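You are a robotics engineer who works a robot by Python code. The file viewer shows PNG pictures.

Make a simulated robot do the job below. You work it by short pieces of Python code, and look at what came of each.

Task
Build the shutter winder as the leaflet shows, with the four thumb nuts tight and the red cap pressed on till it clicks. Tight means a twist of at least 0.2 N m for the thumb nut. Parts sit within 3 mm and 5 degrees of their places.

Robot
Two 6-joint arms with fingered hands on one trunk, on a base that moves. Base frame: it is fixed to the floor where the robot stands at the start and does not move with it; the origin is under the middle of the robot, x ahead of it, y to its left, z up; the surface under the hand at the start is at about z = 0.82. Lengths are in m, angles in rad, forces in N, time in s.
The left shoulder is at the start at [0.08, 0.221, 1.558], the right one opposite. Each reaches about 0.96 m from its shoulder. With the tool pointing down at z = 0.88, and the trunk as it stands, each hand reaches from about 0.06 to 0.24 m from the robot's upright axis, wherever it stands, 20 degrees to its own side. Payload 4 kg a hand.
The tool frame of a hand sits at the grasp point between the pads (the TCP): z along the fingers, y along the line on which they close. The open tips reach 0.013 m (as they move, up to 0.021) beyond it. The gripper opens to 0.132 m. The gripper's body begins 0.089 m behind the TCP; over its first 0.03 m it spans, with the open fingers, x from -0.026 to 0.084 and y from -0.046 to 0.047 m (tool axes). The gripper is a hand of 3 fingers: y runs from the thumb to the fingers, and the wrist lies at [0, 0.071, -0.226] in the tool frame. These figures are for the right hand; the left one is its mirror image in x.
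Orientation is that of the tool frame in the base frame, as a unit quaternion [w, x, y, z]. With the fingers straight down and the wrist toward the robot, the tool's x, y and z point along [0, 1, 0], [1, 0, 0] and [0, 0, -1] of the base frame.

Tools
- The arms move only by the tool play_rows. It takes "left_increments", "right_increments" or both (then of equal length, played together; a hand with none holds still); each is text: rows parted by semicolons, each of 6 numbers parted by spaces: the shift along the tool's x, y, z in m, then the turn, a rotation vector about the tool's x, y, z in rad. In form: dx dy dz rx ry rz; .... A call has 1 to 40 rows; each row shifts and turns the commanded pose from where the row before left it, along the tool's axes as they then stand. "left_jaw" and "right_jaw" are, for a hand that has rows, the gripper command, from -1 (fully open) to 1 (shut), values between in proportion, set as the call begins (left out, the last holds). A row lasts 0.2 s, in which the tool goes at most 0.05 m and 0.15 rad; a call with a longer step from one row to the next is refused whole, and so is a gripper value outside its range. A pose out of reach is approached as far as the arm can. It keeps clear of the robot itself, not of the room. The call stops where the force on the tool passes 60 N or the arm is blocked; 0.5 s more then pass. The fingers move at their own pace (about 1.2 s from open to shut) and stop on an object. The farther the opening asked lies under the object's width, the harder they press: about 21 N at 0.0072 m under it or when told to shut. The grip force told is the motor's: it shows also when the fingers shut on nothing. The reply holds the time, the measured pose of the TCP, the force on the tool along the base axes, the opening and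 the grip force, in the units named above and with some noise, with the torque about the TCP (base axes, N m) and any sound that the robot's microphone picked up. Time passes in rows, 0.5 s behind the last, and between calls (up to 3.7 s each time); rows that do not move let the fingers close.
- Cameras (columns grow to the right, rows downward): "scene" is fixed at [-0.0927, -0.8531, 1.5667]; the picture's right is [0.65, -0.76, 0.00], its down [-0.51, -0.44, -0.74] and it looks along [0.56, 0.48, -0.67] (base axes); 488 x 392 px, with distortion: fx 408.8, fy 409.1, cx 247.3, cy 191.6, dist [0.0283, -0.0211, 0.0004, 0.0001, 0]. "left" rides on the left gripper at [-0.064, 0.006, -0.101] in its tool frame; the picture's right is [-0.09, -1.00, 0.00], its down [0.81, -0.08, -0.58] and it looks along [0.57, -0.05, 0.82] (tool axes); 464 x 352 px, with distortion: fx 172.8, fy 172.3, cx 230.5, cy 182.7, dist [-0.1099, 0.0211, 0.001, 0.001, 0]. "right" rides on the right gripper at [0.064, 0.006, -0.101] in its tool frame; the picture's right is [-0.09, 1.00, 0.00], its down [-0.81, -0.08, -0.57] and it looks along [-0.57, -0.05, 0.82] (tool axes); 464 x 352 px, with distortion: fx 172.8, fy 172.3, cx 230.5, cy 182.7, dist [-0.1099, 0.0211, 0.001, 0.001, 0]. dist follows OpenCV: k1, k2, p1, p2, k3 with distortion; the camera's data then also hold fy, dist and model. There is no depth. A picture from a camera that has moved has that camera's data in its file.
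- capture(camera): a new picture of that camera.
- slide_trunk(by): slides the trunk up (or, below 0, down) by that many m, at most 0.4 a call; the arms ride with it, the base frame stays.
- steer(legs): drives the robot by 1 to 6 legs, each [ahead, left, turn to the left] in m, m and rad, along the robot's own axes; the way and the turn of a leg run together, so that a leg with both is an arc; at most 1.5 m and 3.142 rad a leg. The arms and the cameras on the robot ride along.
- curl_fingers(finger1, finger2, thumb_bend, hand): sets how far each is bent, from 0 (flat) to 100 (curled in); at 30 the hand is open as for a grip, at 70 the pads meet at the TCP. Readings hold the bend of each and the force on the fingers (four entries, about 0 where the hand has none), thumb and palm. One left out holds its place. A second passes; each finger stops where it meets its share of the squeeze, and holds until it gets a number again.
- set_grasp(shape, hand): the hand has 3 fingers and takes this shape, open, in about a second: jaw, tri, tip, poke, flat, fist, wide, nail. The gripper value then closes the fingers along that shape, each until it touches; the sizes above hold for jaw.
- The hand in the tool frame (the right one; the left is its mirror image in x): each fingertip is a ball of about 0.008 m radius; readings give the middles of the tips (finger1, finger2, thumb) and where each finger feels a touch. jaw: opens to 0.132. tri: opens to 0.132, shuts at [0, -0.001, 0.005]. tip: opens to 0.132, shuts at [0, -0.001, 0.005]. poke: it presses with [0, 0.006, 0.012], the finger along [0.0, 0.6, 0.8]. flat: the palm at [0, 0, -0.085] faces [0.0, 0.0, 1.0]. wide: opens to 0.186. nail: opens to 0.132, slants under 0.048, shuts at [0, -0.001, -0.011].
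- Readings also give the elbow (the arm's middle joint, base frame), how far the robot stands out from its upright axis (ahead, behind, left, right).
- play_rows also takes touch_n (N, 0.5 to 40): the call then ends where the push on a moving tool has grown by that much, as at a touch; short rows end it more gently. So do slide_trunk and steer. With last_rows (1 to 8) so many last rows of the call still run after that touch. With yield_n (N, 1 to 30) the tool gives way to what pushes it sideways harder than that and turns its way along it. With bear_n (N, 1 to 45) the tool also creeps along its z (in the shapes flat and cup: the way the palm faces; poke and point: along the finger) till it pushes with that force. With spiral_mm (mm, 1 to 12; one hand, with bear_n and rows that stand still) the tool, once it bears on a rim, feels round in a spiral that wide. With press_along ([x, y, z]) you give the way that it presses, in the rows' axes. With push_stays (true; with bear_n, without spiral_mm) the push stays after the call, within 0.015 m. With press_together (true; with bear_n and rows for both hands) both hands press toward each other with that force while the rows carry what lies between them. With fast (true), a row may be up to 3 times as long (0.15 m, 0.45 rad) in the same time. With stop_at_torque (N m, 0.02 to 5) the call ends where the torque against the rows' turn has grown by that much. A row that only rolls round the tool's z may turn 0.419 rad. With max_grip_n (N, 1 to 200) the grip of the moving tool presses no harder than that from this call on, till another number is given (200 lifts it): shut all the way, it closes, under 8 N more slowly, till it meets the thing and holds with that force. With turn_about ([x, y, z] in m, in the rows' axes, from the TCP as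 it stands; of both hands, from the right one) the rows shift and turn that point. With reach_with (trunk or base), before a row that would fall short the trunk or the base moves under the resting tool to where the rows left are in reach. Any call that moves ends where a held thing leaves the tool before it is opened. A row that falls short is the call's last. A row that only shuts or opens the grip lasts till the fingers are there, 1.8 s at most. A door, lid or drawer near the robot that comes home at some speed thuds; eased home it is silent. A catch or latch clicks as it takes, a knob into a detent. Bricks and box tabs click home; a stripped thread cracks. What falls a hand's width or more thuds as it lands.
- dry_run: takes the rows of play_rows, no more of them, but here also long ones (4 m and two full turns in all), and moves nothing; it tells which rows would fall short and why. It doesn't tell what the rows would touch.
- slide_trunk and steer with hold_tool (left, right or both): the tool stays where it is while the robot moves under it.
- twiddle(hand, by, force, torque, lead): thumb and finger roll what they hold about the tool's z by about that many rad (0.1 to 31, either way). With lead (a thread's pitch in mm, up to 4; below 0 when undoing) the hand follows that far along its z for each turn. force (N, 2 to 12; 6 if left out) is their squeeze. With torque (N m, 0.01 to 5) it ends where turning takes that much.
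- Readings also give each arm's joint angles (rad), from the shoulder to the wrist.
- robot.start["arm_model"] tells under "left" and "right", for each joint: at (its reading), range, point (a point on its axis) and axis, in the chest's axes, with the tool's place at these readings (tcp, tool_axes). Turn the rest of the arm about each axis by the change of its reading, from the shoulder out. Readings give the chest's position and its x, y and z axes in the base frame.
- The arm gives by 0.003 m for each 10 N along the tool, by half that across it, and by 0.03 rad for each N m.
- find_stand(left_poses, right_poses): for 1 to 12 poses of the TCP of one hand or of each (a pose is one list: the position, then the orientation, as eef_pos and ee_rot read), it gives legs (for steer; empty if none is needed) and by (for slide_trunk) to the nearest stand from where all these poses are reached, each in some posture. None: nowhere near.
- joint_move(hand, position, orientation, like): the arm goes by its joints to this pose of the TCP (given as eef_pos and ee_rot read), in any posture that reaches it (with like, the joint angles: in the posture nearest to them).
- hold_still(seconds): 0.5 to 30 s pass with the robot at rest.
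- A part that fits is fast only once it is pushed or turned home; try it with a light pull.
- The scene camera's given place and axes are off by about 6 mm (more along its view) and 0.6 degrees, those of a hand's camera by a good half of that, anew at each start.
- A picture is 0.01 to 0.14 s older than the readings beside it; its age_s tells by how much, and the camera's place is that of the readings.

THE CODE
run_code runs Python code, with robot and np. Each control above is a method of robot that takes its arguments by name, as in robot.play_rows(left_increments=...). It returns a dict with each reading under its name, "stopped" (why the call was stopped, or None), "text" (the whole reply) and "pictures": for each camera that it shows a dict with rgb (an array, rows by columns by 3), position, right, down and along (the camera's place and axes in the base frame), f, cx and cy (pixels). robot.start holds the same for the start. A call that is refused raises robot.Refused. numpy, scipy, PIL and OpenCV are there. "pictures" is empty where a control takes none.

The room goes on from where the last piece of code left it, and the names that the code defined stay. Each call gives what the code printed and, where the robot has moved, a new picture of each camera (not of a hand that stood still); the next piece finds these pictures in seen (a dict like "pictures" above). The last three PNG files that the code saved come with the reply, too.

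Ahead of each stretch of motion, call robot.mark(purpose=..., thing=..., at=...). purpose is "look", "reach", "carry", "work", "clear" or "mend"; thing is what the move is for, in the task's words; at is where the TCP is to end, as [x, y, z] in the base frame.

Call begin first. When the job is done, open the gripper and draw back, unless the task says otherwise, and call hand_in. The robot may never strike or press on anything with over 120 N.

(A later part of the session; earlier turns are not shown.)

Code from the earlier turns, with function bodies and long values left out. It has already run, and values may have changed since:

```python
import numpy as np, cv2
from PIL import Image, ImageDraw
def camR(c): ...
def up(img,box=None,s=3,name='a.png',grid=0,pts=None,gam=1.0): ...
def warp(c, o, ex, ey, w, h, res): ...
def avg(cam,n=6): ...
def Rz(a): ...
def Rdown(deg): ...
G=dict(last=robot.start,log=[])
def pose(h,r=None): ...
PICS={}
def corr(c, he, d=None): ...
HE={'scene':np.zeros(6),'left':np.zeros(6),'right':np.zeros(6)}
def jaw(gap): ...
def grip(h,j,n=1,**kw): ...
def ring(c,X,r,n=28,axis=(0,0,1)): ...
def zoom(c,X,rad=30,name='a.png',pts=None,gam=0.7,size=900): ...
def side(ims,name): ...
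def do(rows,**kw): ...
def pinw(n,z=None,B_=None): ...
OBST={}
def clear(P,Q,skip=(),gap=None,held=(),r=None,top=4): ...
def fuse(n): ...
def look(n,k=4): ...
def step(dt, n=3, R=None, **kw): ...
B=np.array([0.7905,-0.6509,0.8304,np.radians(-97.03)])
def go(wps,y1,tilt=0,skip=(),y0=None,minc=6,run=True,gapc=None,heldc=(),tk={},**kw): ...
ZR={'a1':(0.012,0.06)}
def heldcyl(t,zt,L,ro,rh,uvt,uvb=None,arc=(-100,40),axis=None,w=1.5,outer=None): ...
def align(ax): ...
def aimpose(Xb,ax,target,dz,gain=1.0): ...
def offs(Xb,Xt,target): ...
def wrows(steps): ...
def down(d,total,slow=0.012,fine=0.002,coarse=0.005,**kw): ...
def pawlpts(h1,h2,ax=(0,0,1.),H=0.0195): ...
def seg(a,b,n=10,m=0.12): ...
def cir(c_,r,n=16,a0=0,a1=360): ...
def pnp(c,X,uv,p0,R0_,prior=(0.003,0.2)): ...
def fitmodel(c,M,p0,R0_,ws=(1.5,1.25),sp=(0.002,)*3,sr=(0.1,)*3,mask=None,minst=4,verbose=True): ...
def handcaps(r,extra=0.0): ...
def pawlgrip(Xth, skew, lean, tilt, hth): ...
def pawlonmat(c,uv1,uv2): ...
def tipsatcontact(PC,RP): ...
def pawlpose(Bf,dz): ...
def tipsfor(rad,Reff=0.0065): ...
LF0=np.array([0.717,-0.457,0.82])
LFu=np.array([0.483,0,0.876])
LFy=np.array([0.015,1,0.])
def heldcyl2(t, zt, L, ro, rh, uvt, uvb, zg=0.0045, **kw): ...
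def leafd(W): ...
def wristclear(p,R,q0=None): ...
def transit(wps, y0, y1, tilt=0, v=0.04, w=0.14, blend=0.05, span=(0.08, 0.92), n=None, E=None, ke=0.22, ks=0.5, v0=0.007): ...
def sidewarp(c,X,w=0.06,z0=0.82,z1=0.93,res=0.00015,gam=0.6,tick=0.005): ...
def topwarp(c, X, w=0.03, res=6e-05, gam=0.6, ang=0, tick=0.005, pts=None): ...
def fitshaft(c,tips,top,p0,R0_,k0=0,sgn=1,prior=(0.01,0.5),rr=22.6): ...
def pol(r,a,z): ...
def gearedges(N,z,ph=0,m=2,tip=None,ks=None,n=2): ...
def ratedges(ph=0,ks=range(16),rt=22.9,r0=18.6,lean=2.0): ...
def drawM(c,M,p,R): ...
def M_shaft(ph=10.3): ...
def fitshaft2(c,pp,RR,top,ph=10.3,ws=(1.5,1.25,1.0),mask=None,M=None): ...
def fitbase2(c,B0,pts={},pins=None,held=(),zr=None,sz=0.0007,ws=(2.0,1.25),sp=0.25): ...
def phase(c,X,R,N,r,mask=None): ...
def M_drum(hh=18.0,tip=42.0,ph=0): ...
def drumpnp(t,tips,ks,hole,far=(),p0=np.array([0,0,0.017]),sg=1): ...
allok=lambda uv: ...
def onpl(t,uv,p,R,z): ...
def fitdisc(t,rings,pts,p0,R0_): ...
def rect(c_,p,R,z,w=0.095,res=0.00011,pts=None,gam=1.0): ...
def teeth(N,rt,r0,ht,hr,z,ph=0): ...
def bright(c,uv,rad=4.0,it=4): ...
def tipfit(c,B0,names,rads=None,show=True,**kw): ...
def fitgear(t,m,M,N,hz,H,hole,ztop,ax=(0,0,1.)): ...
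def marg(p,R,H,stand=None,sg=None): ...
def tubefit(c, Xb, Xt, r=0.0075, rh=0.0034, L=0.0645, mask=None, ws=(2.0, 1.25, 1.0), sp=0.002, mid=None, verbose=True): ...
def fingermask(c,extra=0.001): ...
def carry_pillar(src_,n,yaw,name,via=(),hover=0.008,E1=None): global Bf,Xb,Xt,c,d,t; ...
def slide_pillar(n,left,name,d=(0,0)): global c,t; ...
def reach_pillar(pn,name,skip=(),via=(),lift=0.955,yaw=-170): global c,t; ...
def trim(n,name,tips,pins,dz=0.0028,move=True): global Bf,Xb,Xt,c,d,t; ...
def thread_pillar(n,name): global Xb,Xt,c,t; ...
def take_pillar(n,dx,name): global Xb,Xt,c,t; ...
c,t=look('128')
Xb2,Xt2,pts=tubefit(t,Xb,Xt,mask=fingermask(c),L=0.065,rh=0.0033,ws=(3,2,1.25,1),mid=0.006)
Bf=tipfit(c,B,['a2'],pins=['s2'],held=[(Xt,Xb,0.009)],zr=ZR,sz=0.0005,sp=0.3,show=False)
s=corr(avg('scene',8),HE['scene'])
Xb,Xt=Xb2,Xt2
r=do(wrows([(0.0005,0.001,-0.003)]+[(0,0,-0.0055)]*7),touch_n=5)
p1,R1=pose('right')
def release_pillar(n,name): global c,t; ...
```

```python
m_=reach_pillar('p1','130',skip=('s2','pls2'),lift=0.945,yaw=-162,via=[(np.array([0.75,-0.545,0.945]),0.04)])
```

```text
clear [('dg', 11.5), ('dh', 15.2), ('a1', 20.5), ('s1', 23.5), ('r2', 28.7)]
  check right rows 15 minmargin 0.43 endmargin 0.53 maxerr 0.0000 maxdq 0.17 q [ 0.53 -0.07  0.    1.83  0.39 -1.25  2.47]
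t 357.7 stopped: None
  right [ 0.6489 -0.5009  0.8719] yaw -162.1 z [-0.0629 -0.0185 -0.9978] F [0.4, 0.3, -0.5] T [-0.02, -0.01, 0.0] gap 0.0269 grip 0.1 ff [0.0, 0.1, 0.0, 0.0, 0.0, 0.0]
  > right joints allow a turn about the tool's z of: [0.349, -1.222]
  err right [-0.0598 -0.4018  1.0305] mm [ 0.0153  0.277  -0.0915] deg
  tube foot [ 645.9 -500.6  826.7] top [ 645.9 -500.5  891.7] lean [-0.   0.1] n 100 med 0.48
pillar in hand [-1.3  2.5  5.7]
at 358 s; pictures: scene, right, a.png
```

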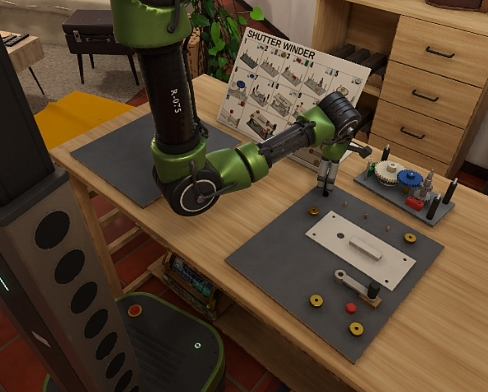

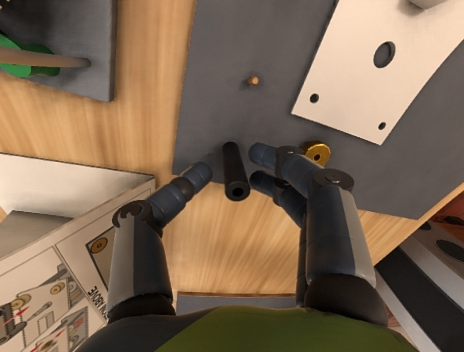

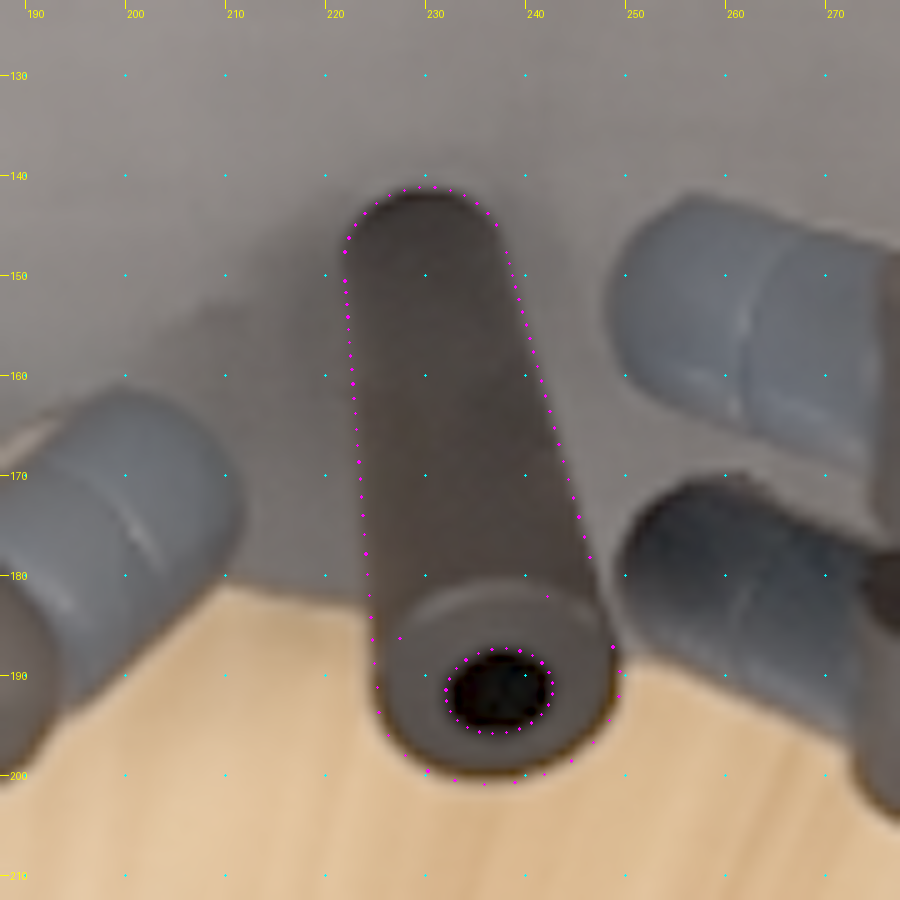

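```python
take_pillar('s1',0,'131')
```

```text
t 359.2 stopped: None
  right [ 0.6489 -0.501   0.8717] yaw -162.1 z [-0.0613 -0.0197 -0.9979] F [-0.3, 0.4, 0.2] T [0.0, -0.01, -0.01] gap 0.0107 grip 4.8 ff [1.9, 2.6, 0.0, 0.1, 4.6, 0.1]
[[0.0115, 0.0106, 0.006], [-0.012, 0.0101, 0.0045], [-0.0004, -0.0119, 0.0045]] [[0.007, 0.0048, 0.005], [-0.0067, 0.0055, 0.0046], [-0.0001, -0.0053, 0.0045]] [68.0, 69.0, 68.0]
t 360.3 stopped: None
  right [ 0.6492 -0.5004  0.8986] yaw -162.1 z [-0.0597 -0.0209 -0.998 ] F [0.4, 0.0, 0.4] T [0.0, 0.0, 0.0] gap 0.0099 grip 6.2 ff [2.6, 3.7, 0.0, 0.0, 6.3, 0.0]
  > right joints allow a turn about the tool's z of: [0.349, -1.047]
[[0.0115, 0.0106, 0.006], [-0.012, 0.0101, 0.0045], [-0.0004, -0.0119, 0.0045]] [[0.0074, 0.006, 0.0062], [-0.0069, 0.0049, 0.0049], [-0.0001, -0.0049, 0.005]] [68.0, 69.0, 68.0]
  tube foot [-2.3 -1.5 43.9] top [  1.3   4.7 -20.7] lean [3.2 5.5] n 68 med 0.43
at 360 s; pictures: scene, right, a.png
```

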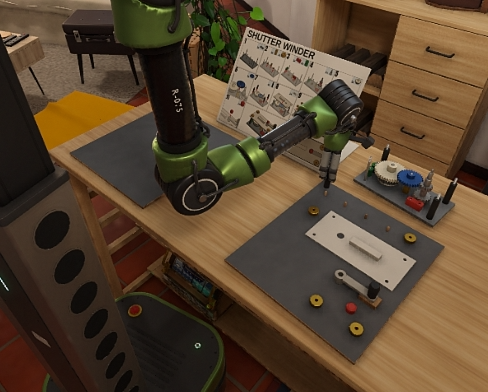

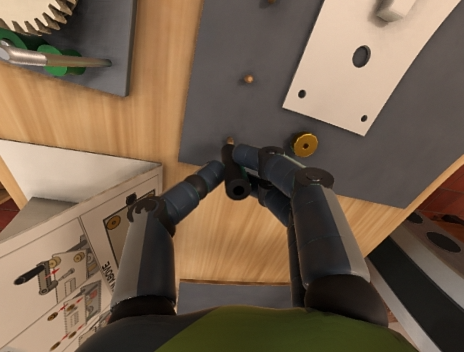

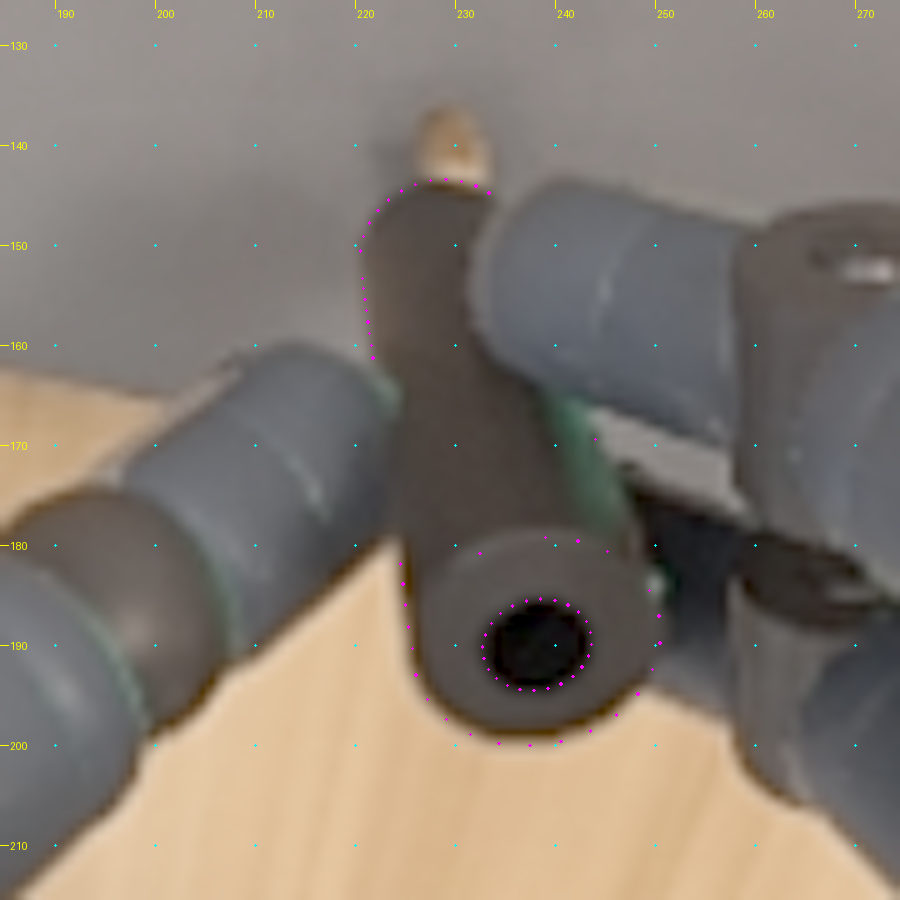

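```python
E1=align(Xb-Xt); R=Rdown(-162)@E1
print(wristclear(pinw('s1',0.058),R),wristclear(pinw('s1',0.13),R))
pts=carry_pillar('p1','s1',-162,'132',E1=E1,hover=0.007)
ZR.update(s2=(0.066,0.078))
trim('s1','133',['a2'],['s1'],move=False)
up(c,None,2,'a.png')
```

```text
{'m': np.float64(0.55), 'cyl': 127, 'low': 65, 'fore': 109, 'palm': 49} {'m': np.float64(0.49), 'cyl': 161, 'low': 89, 'fore': 157, 'palm': 69}
  clear [('table', 26.9), ('dg', 48.0), ('dh', 51.4), ('a1', 56.3), ('leaflet', 60.8)]
  check right rows 11 minmargin 0.45 endmargin 0.48 maxerr 0.0000 maxdq 0.07 q [ 0.52  0.31  0.    1.63  0.31 -1.42  2.52]
t 362.9 stopped: None
  right [ 0.7657 -0.5506  0.9609] yaw -162.2 z [-0.0695 -0.0852 -0.9939] F [0.3, -0.2, -0.6] T [0.02, -0.01, -0.01] gap 0.0099 grip 6.9 ff [2.6, 3.8, 0.1, 0.1, 6.2, 0.0]
  > right joints allow a turn about the tool's z of: [0.349, -1.047]
  err right [ 0.7522  0.1391 -0.4344] mm [-0.1471 -0.2205 -0.1414] deg
[[0.0115, 0.0106, 0.006], [-0.012, 0.0101, 0.0045], [-0.0004, -0.0119, 0.0045]] [[0.0071, 0.0059, 0.0053], [-0.0076, 0.0046, 0.0051], [-0.0003, -0.0047, 0.0052]]
  tube foot [-2.2 -1.6 43.6] top [  1.8   4.7 -21. ] lean [3.5 5.6] n 70 med 0.49
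  tube foot [-2.3 -1.6 43.7] top [  1.7   4.8 -20.9] lean [3.4 5.6] n 69 med 0.46
  base [ 0.7911 -0.6504  0.8304] -97.03 d [0.6 0.5 0. ] sd [0.2  0.24 0.49] n 33 res [[0.0, 0.0]]
  target - foot mm [-1.  -0.5 -7.3] lean deg [0.3 0.2]
  target - foot mm [-1.7 -1.  -7.3] lean deg [0.3 0.2]
at 363 s; pictures: scene, right, b.png, a.png
```

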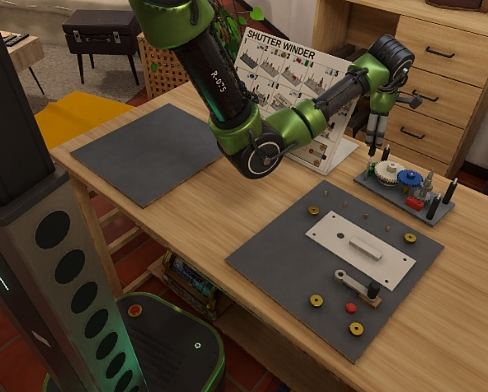

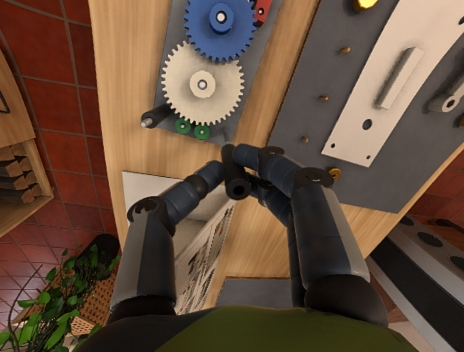

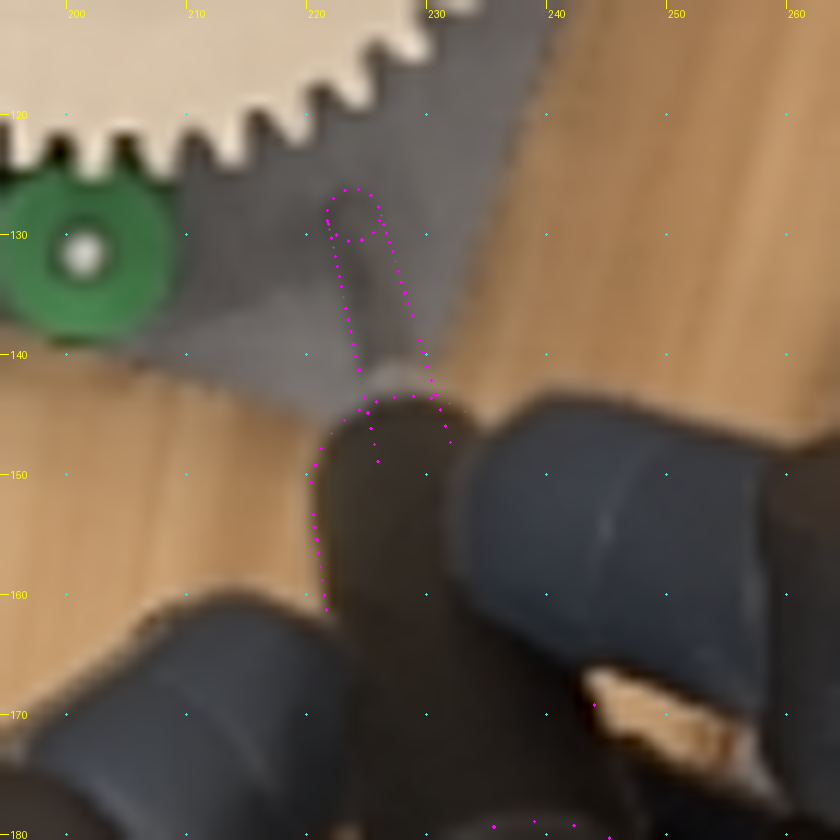

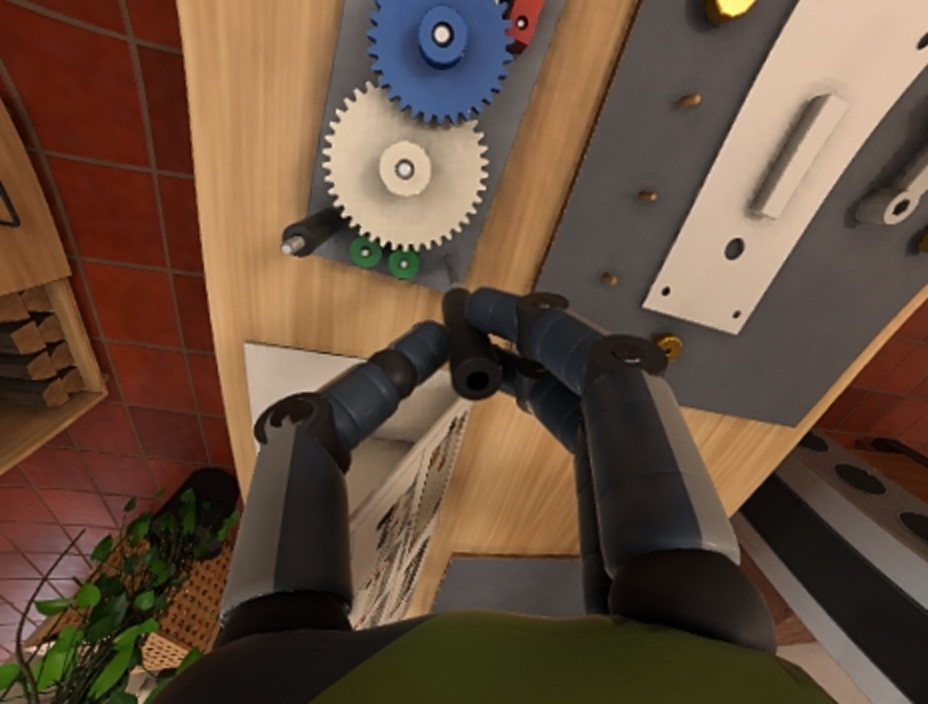

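```python
Bf=tipfit(c,B,['a2','r1','r2','q1'],pins=['s1'],held=[(Xt,Xb,0.009)],zr=ZR,sz=0.0007,sp=0.3,show=False)
d=offs(Xb,Xt,pinw('s1',B_=Bf))
trim('s1','134',['a2','r1','r2','q1'],['s1'])
```

```text
base [ 0.7912 -0.6505  0.8307] -97.04 d [0.7 0.4 0.3] sd [0.15 0.15 0.41] n 32 res [[-0.1, -0.2], [0.2, 0.0], [0.2, -0.0], [-0.1, 0.2]]
  target - foot mm [-0.9 -0.6 -7.1] lean deg [0.3 0.2]
t 363.6 stopped: None
  right [ 0.765  -0.5504  0.9579] yaw -162.2 z [-0.0695 -0.0852 -0.9939] F [0.6, -0.4, -0.3] T [0.01, -0.02, -0.01] gap 0.0099 grip 6.1 ff [2.5, 3.8, 0.0, 0.0, 6.2, 0.0]
  > right joints allow a turn about the tool's z of: [0.349, -1.047]
  tube foot [-2.3 -1.6 43.7] top [  1.6   4.7 -20.8] lean [3.4 5.6] n 68 med 0.48
  base [ 0.7912 -0.6511  0.8309] -97.02 d [ 0.7 -0.2  0.5] sd [0.15 0.14 0.35] n 21 res [[-0.1, -0.2], [0.0, -0.1], [0.1, -0.2], [-0.2, 0.5]]
  target - foot mm [-0.1 -0.  -2.6] lean deg [0.3 0. ]
  target - foot mm [-0.8  0.2 -3.1] lean deg [0.3 0. ]
at 364 s; pictures: scene, right, b.png
```

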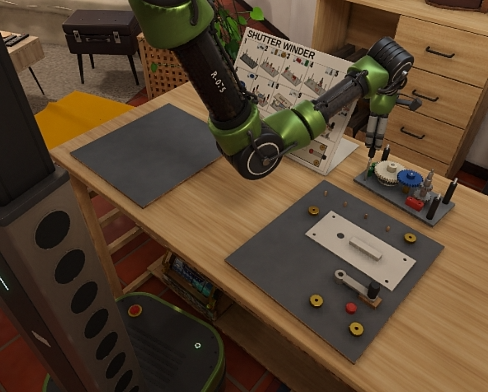

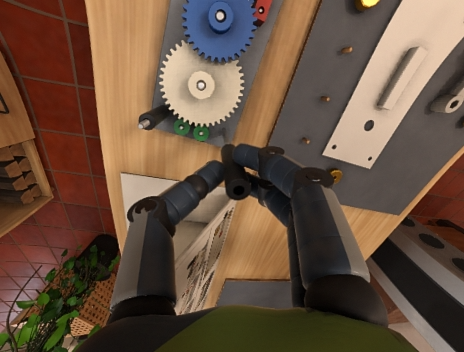

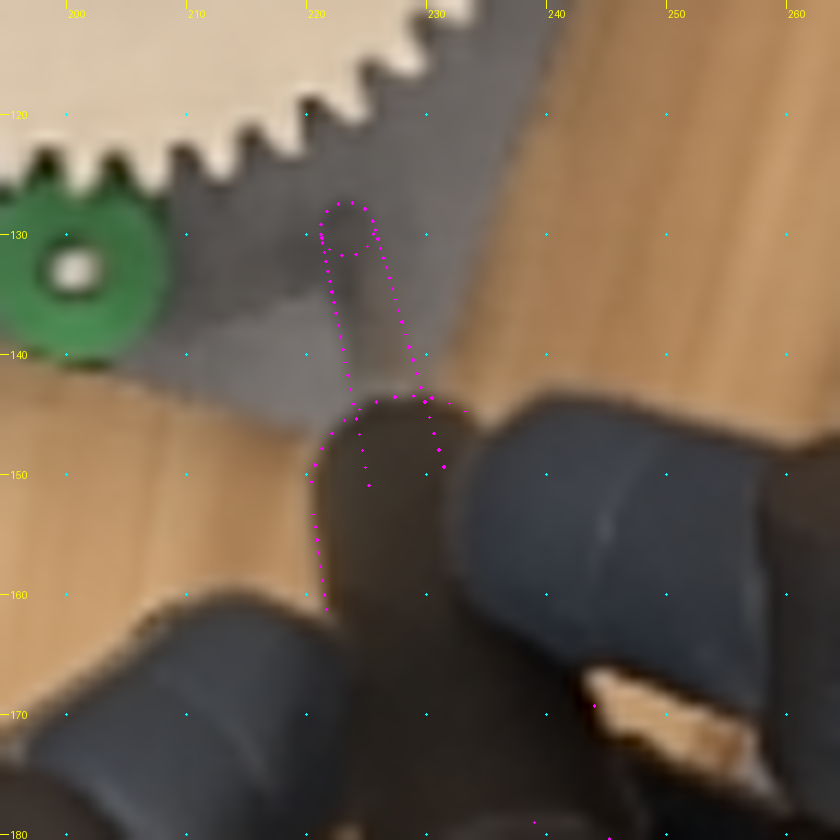

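```python
if thread_pillar('s1','135'):
    p,R=pose('right'); tot=(p+R@Xb)[2]-B[2]-0.016
    print(clear([p-[0,0,tot]],[R],skip=('s1',),gap=0.026,top=3))
    k=8; r=do(wrows([(0,0,-tot/k)]*k),touch_n=5); p1,R1=pose('right'); print('foot above plate',((p1+R1@Xb)[2]-B[2])*1000)
    if not r['stopped']: release_pillar('s1','136')
```

```text
t 365.1 stopped: None
  right [ 0.7644 -0.553   0.9448] yaw -162.2 z [-0.0695 -0.0852 -0.9939] F [1.3, -0.6, -0.5] T [0.0, -0.01, 0.01] gap 0.0099 grip 6.7 ff [2.5, 3.9, 0.0, 0.0, 6.3, 0.1]
  > right joints allow a turn about the tool's z of: [0.349, -1.222]
  tube foot [-3.1 -2.2 43.3] top [  2.4   5.2 -21. ] lean [4.9 6.5] n 69 med 0.5
  target - foot mm [-0.3  1.2  9.1] lean deg [0.8 1.8]
threaded True
[('dg', 9.9), ('r1', 21.1), ('ro1', 22.6)]
t 367.8 stopped: None
  right [ 0.7644 -0.5498  0.8915] yaw -162.2 z [-0.0684 -0.0836 -0.9941] F [2.5, 0.8, 1.1] T [0.03, -0.02, -0.02] gap 0.0104 grip 5.9 ff [1.8, 2.4, 0.1, 0.1, 6.7, 0.0]
  > right joints allow a turn about the tool's z of: [0.349, -1.396]
foot above plate 17.65999641656979
t 368.9 stopped: None
  right [ 0.7635 -0.5505  0.8905] yaw -162.2 z [-0.0695 -0.0852 -0.9939] F [0.1, 0.5, -0.6] T [-0.01, -0.05, 0.0] gap 0.027 grip 0.1 ff [0.0, 0.1, 0.0, 0.1, 0.1, 0.0]
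  > right joints allow a turn about the tool's z of: [0.349, -1.396]
  tube foot [ 762.5 -552.1  831.7] top [ 762.1 -551.7  896.7] lean [-0.4  0.3] n 94 med 0.64
top above plate [-0.3648 -0.021  66.2784]
at 369 s; pictures: scene, right, a.png, b.png
```

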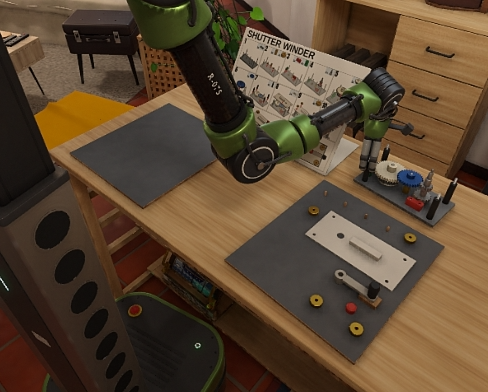

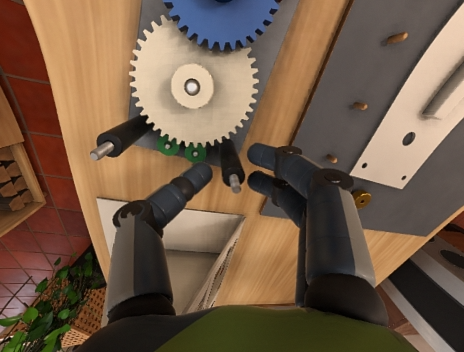

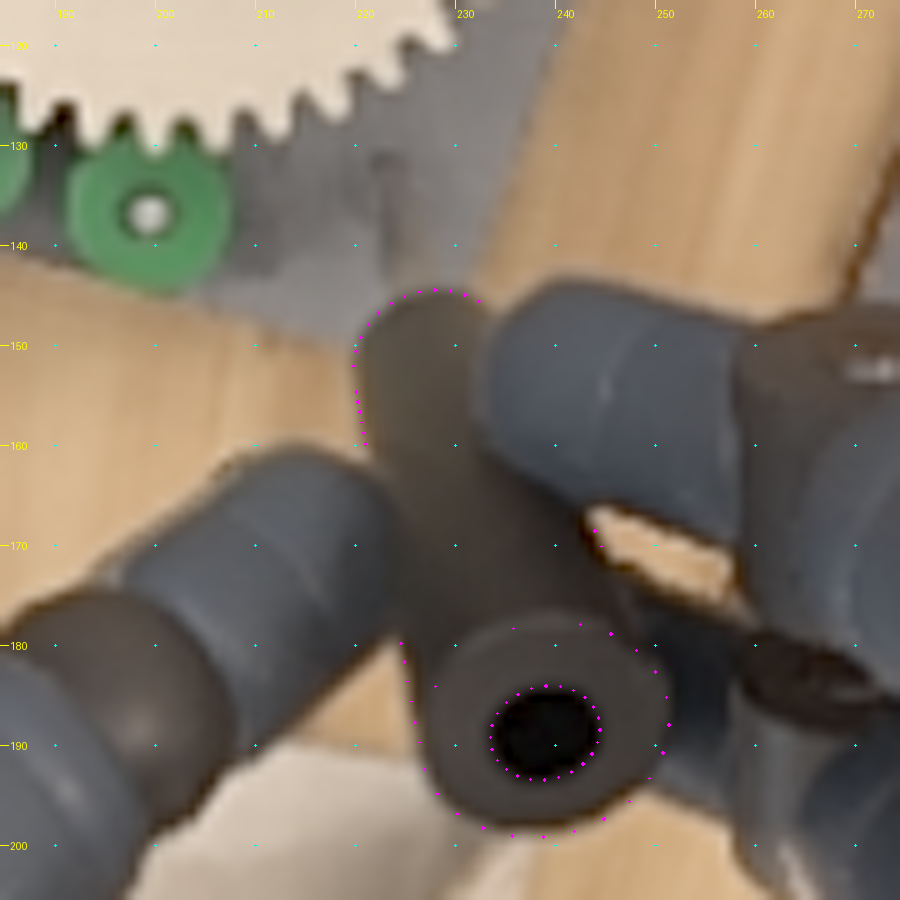

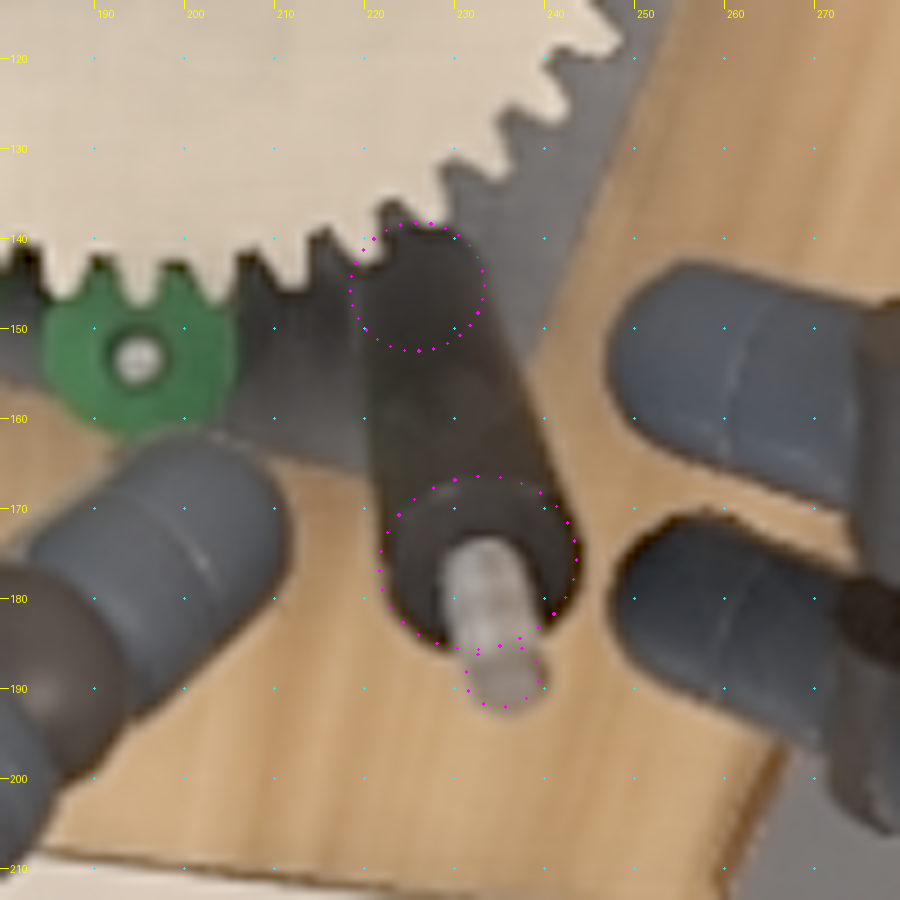

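```python
H4=np.array([(0.5897,-0.5612),(0.509,-0.5568),(0.5787,-0.7512),(0.4983,-0.7465)]); pc=H4.mean(0); v=(H4[0]+H4[1]-H4[2]-H4[3]); pyaw=np.arctan2(v[1],v[0]); print(pc,np.degrees(pyaw))
def planwarp(c,o,ang,z,x0,x1,y0,y1,res=0.00016,gam=0.9,tick=0.01):
    ex_=Rz(ang)@[1,0,0]; ey_=Rz(ang)@[0,1,0]; o_=np.r_[o[:2],z]+ex_*x0+ey_*y1
    im=warp(c,o_,ex_,-ey_,x1-x0,y1-y0,res); I=Image.fromarray(((im/255.)**gam*255).astype(np.uint8)); D=ImageDraw.Draw(I)
    for x in np.arange(np.ceil(x0/tick)*tick,x1,tick):
        D.text(((x-x0)/res-6,2),'%.0f'%(x*1000),fill=(255,0,0))
        for y in np.arange(np.ceil(y0/tick)*tick,y1,tick): D.ellipse([(x-x0)/res-1,(y1-y)/res-1,(x-x0)/res+1,(y1-y)/res+1],fill=(0,150,255))
    for y in np.arange(np.ceil(y0/tick)*tick,y1,tick): D.text((2,(y1-y)/res-5),'%.0f'%(y*1000),fill=(255,0,0))
    return I
planwarp(fuse('117R'),pc,pyaw,0.830,-0.125,0.125,-0.065,0.065).save('a.png')
planwarp(fuse('108R'),pc,pyaw,0.830,-0.125,0.125,-0.065,0.065).save('b.png')
planwarp(fuse('111R'),pc,pyaw,0.830,-0.125,0.125,-0.065,0.065).save('c.png')
```

```text
[ 0.5439 -0.6539] 86.7290823445038
at 369 s; pictures: a.png, b.png, c.png
```

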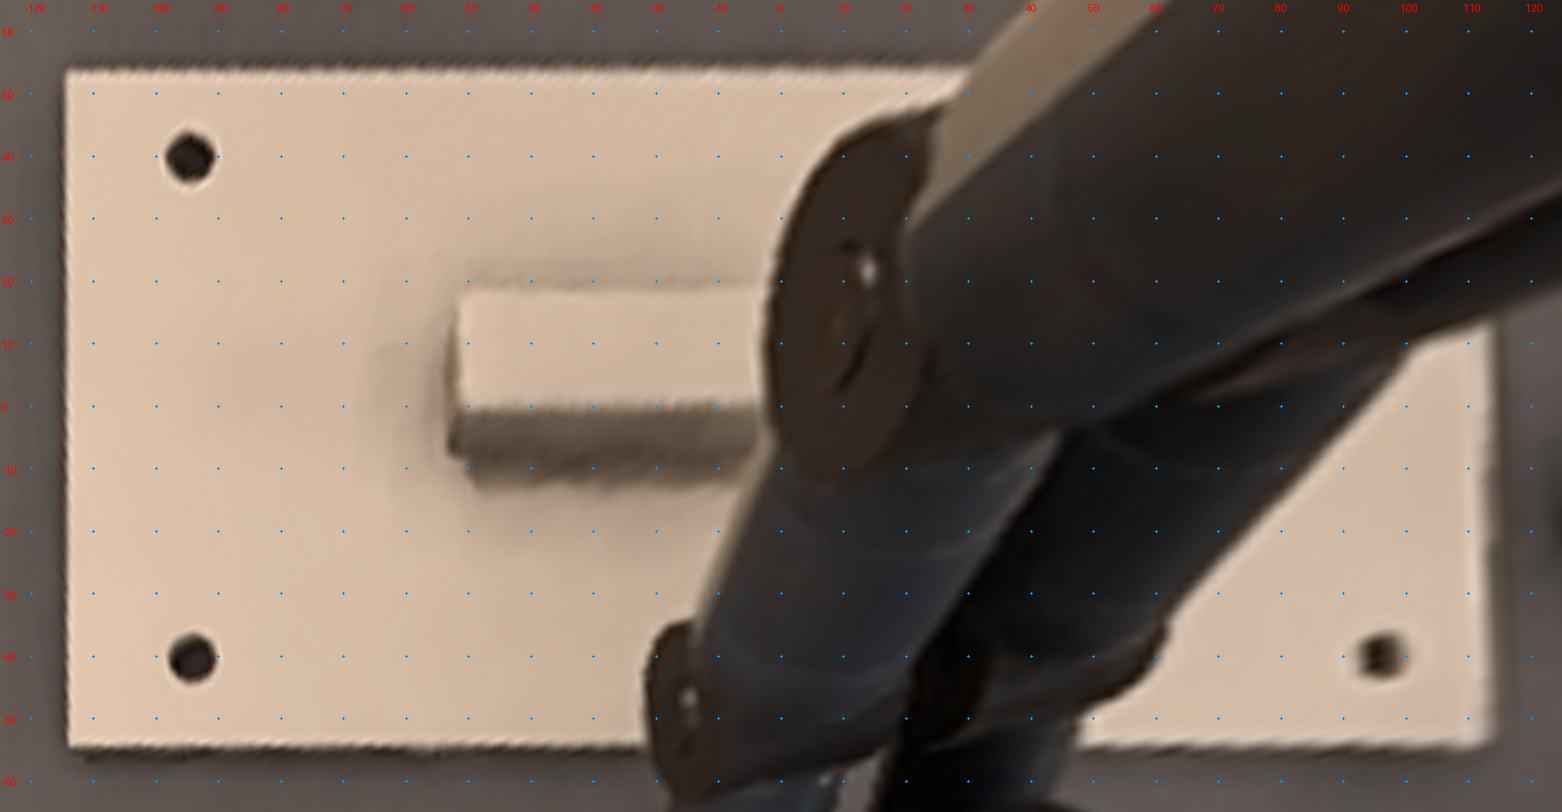

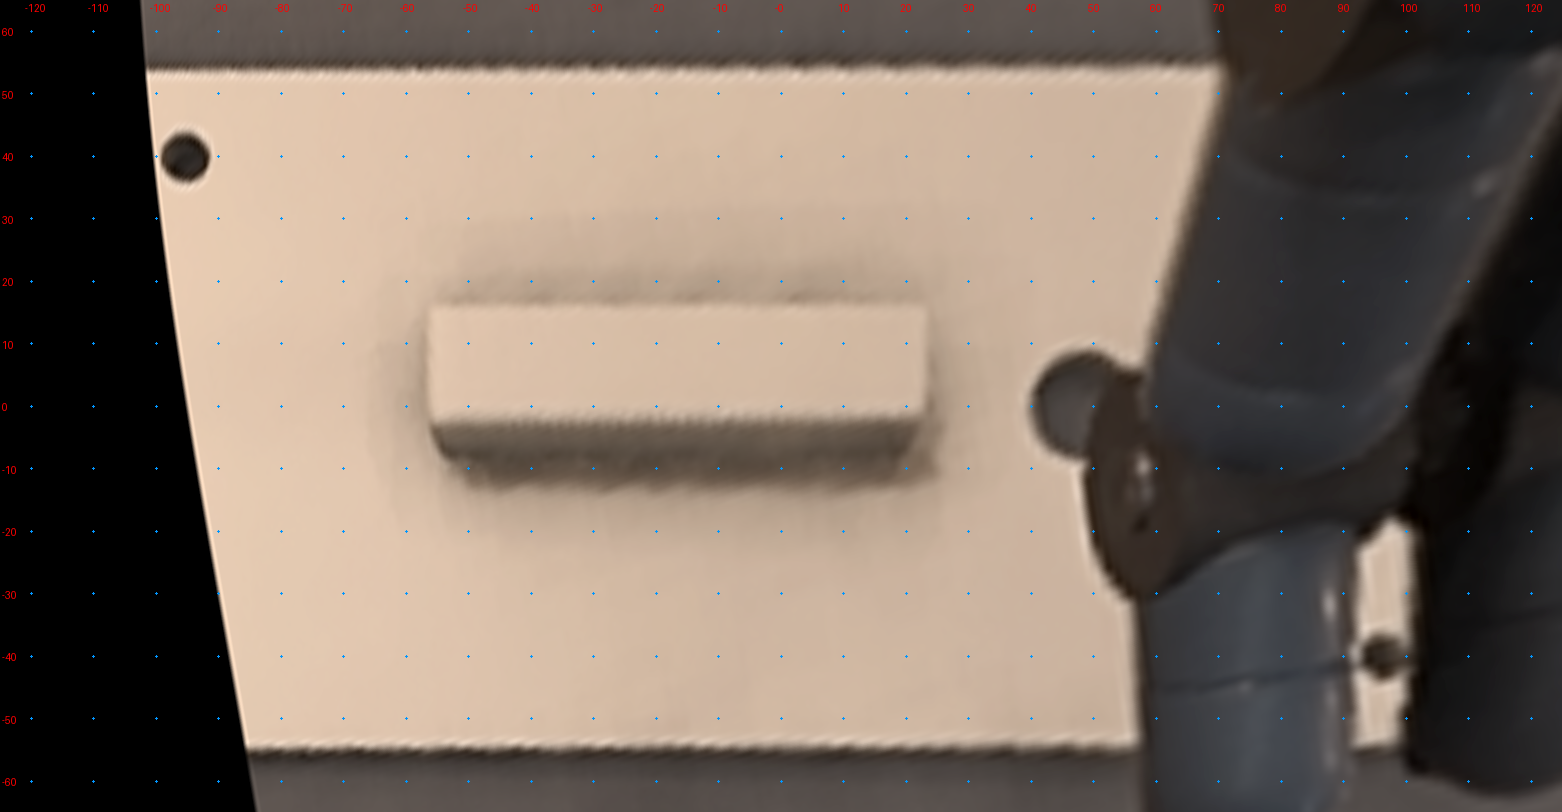

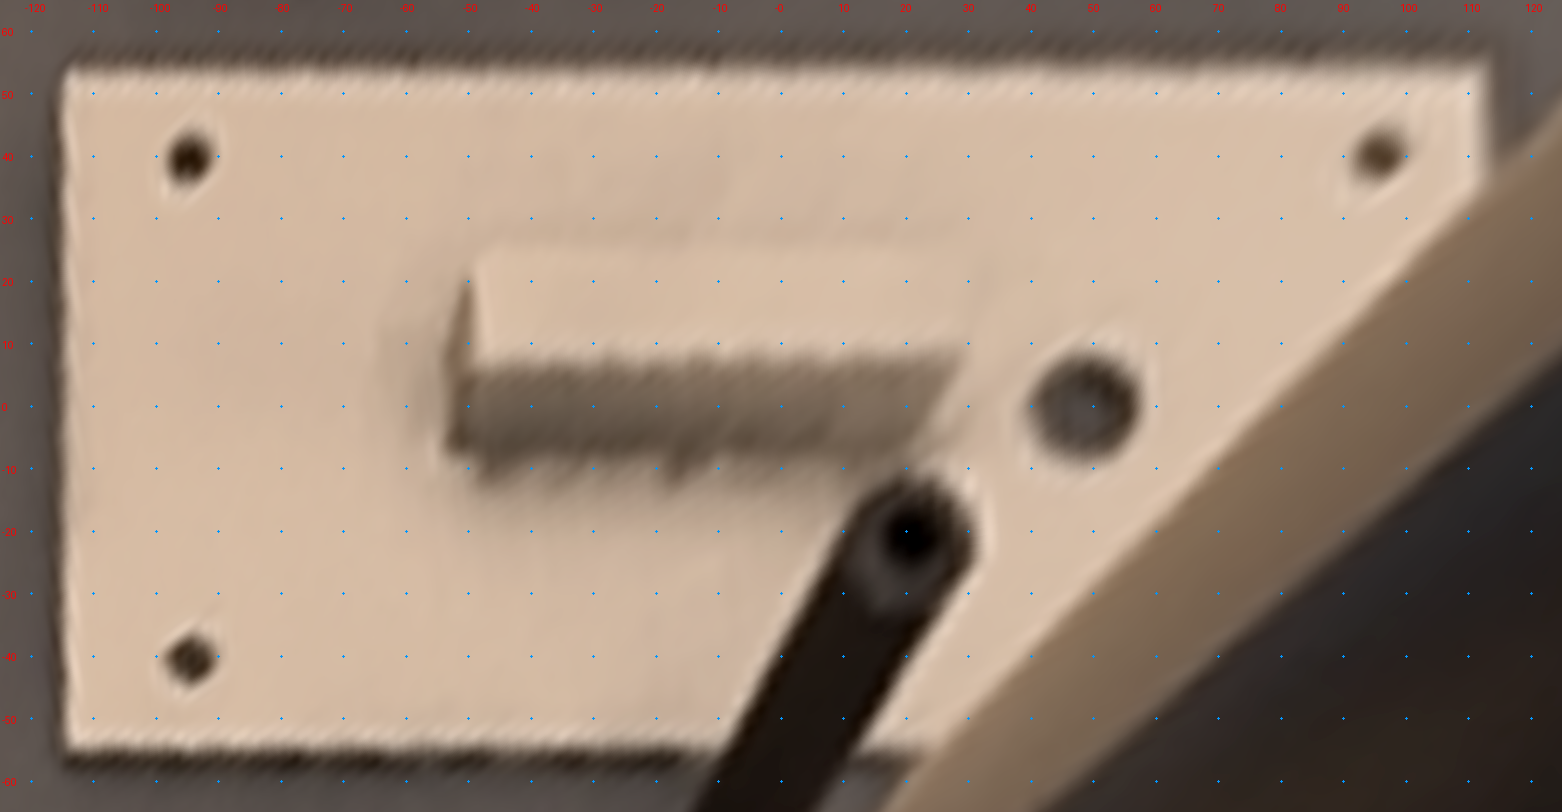

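```python
import os
cs=corr(avg('scene',8),HE['scene']); up(cs,None,2,'a.png',gam=0.8); up(cs,(170,110,420,330),4,'b.png',gam=0.7)
c,t=look('137',4); up(c,None,2,'c.png',gam=0.8)
```

```text
at 369 s; pictures: a.png, b.png, c.png
```

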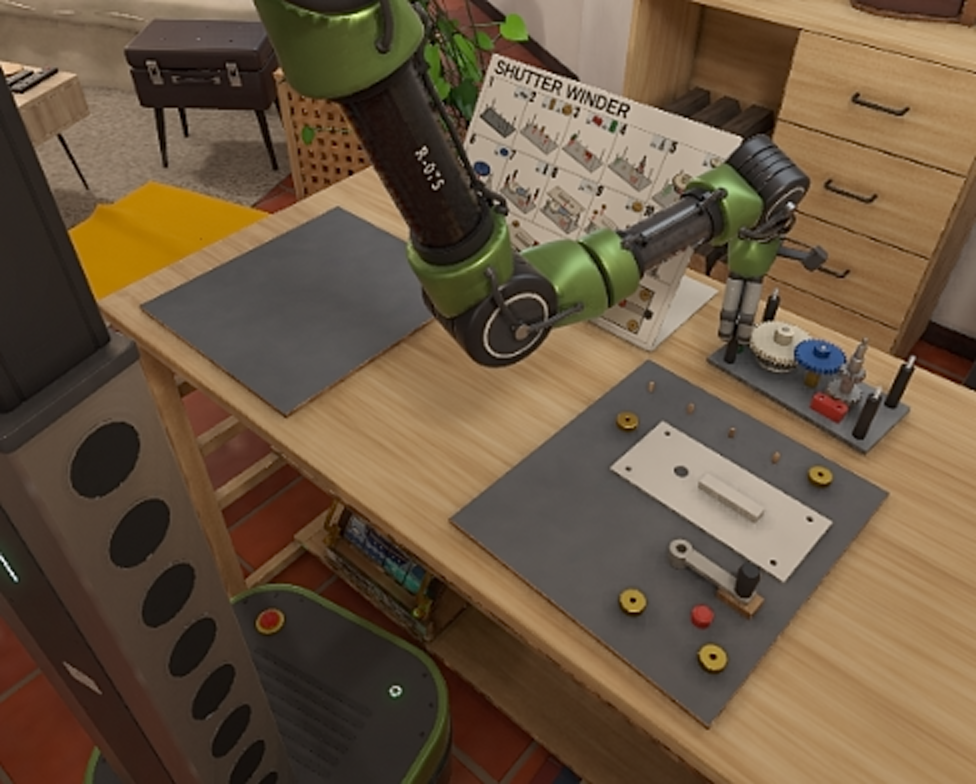

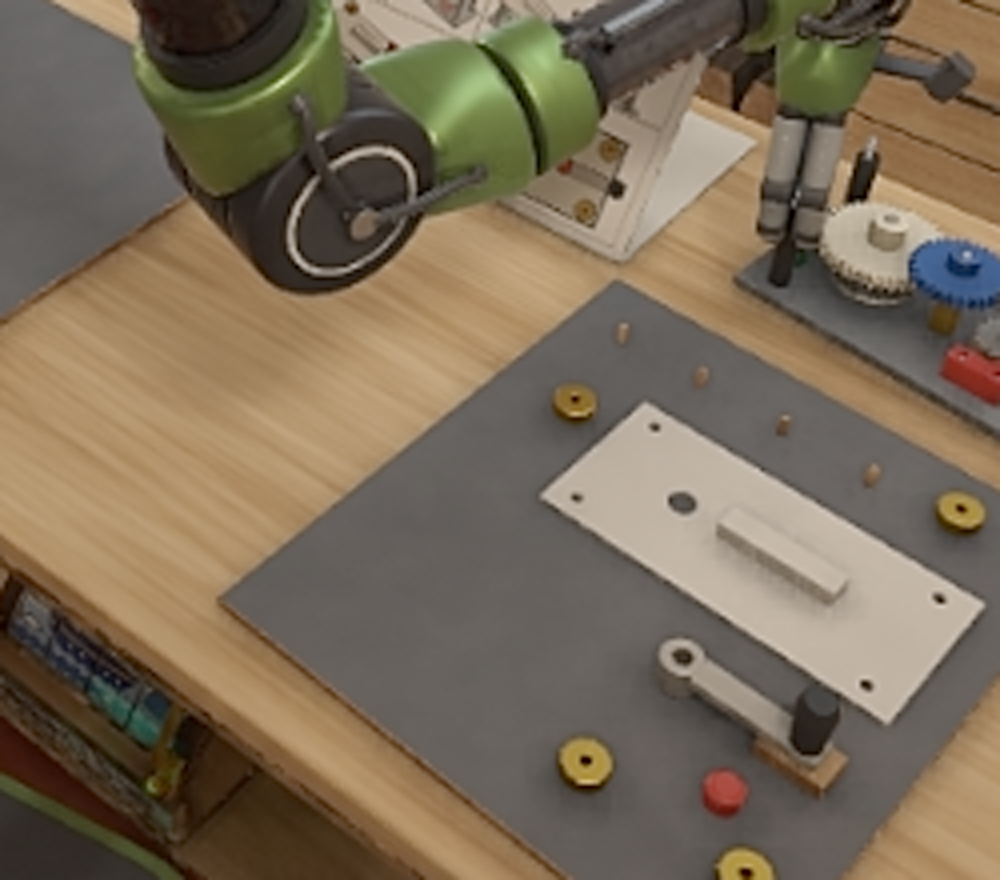

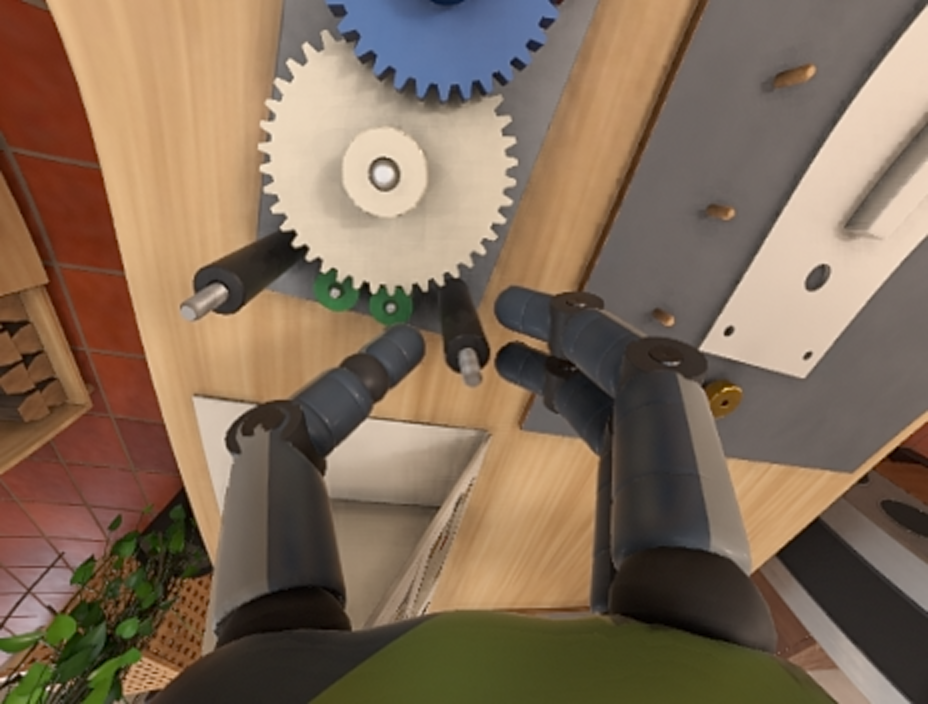

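```python
print(list(PICS.keys()))
print(sorted(f for f in os.listdir('.') if f.endswith('.png')))
# which stored pictures see the leaflet best
res=[]
for k,c_ in PICS.items():
    try:
        X=LF0+0.15*LFu+0.15*LFy
        Xc=(X-c_['position'])@camR(c_)
        if Xc[2]>0.05 and np.hypot(Xc[0],Xc[1])<1.0*Xc[2]:
            n_=np.cross(LFy,LFu); n_/=np.linalg.norm(n_); d_=X-c_['position']
            res.append((k,round(c_['f']/np.linalg.norm(d_)),round(abs(n_@d_)/np.linalg.norm(d_),2)))
    except Exception as e: pass
print(res)
```

```text
['0S', '0L', '0R', '1R', '1L', '1S', '2R', '2L', '2S', '3R', '3S', '4R', '5R', '6R', '6S', '7R', '7S', '8R', '9R', '9S', '10R', '11R', '11L', '11S', '12R', '13R', '13S', '14R', '15R', '16R', '17R', '18R', '18S', '19R', '20R', '21R', '22R', '23R', '24R', '25R', '26R', '27R', '28R', '29R', '30R', '31R', '32R', '33R', '34R', '35R', '36R', '37R', '38R', '39R', '40R', '41R', '42R', '43R', '44R', '45R', '46R', '47R', '48R', '49R', '50R', '51R', '52R', '53R', '54R', '55R', '56R', '57R', '58R', '59R', '60R', '61R', '62R', '63R', '64R', '65R', '66R', '67R', '68R', '69R', '70R', '71R', '72R', '73R', '74R', '75R', '76R', '77R', '78R', '79R', '80R', '81R', '82R', '83R', '84R', '85R', '86R', '87R', '88R', '89R', '90R', '91R', '92R', '93R', '94R', '95R', '96R', '97R', '98R', '99R', '100R', '101R', '102R', '103R', '104R', '105R', '106R', '107R', '108R', '109R', '110R', '111R', '112R', '113R', '114R', '115R', '116R', '117R', '118R', '119R', '120R', '121R', '122R', '123R', '124R', '125R', '126R', '127R', '128R', '129R', '130R', '131R', '132R', '133R', '134R', '135R', '136R', '137R']
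['3R.png', '4R.png', 'a.png', 'b.png', 'c.png', 'r.png', 's.png', 's2.png', 'w0.png', 'w1.png', 'w2.png']
[('0S', 338, np.float64(0.88)), ('1R', 962, np.float64(0.9)), ('1S', 338, np.float64(0.88)), ('2R', 450, np.float64(0.41)), ('2L', 393, np.float64(0.78)), ('2S', 338, np.float64(0.88)), ('3S', 338, np.float64(0.88)), ('6S', 338, np.float64(0.88)), ('7S', 338, np.float64(0.88)), ('9S', 338, np.float64(0.88)), ('11R', 450, np.float64(0.73)), ('11S', 338, np.float64(0.88)), ('12R', 721, np.float64(0.96)), ('13S', 338, np.float64(0.88)), ('18S', 338, np.float64(0.88)), ('89R', 468, np.float64(0.08)), ('90R', 466, np.float64(0.08)), ('91R', 466, np.float64(0.08)), ('92R', 462, np.float64(0.07)), ('93R', 462, np.float64(0.07)), ('94R', 465, np.float64(0.07)), ('102R', 414, np.float64(0.04)), ('111R', 333, np.float64(0.02)), ('112R', 333, np.float64(0.01)), ('113R', 333, np.float64(0.01)), ('114R', 334, np.float64(0.0)), ('118R', 336, np.float64(0.18)), ('119R', 337, np.float64(0.17)), ('120R', 339, np.float64(0.16)), ('124R', 507, np.float64(0.04)), ('125R', 507, np.float64(0.04)), ('126R', 509, np.float64(0.04)), ('127R', 517, np.float64(0.06)), ('128R', 522, np.float64(0.08)), ('132R', 543, np.float64(0.17)), ('133R', 543, np.float64(0.17)), ('134R', 544, np.float64(0.17)), ('135R', 548, np.float64(0.15))]
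at 369 s; pictures: none, as the robot has not moved
```

```python
c1=corr(PICS['1R'],HE['right'])
im=warp(c1,LF0+0.32*LFu+0.44*LFy/np.linalg.norm(LFy),-LFy/np.linalg.norm(LFy),-LFu,0.46,0.33,0.0003); Image.fromarray(im).save('a.png')
c1=corr(PICS['12R'],HE['right'])
im=warp(c1,LF0+0.32*LFu+0.44*LFy/np.linalg.norm(LFy),-LFy/np.linalg.norm(LFy),-LFu,0.46,0.33,0.0003); Image.fromarray(im).save('b.png')
```

```text
at 369 s; pictures: a.png, b.png
```

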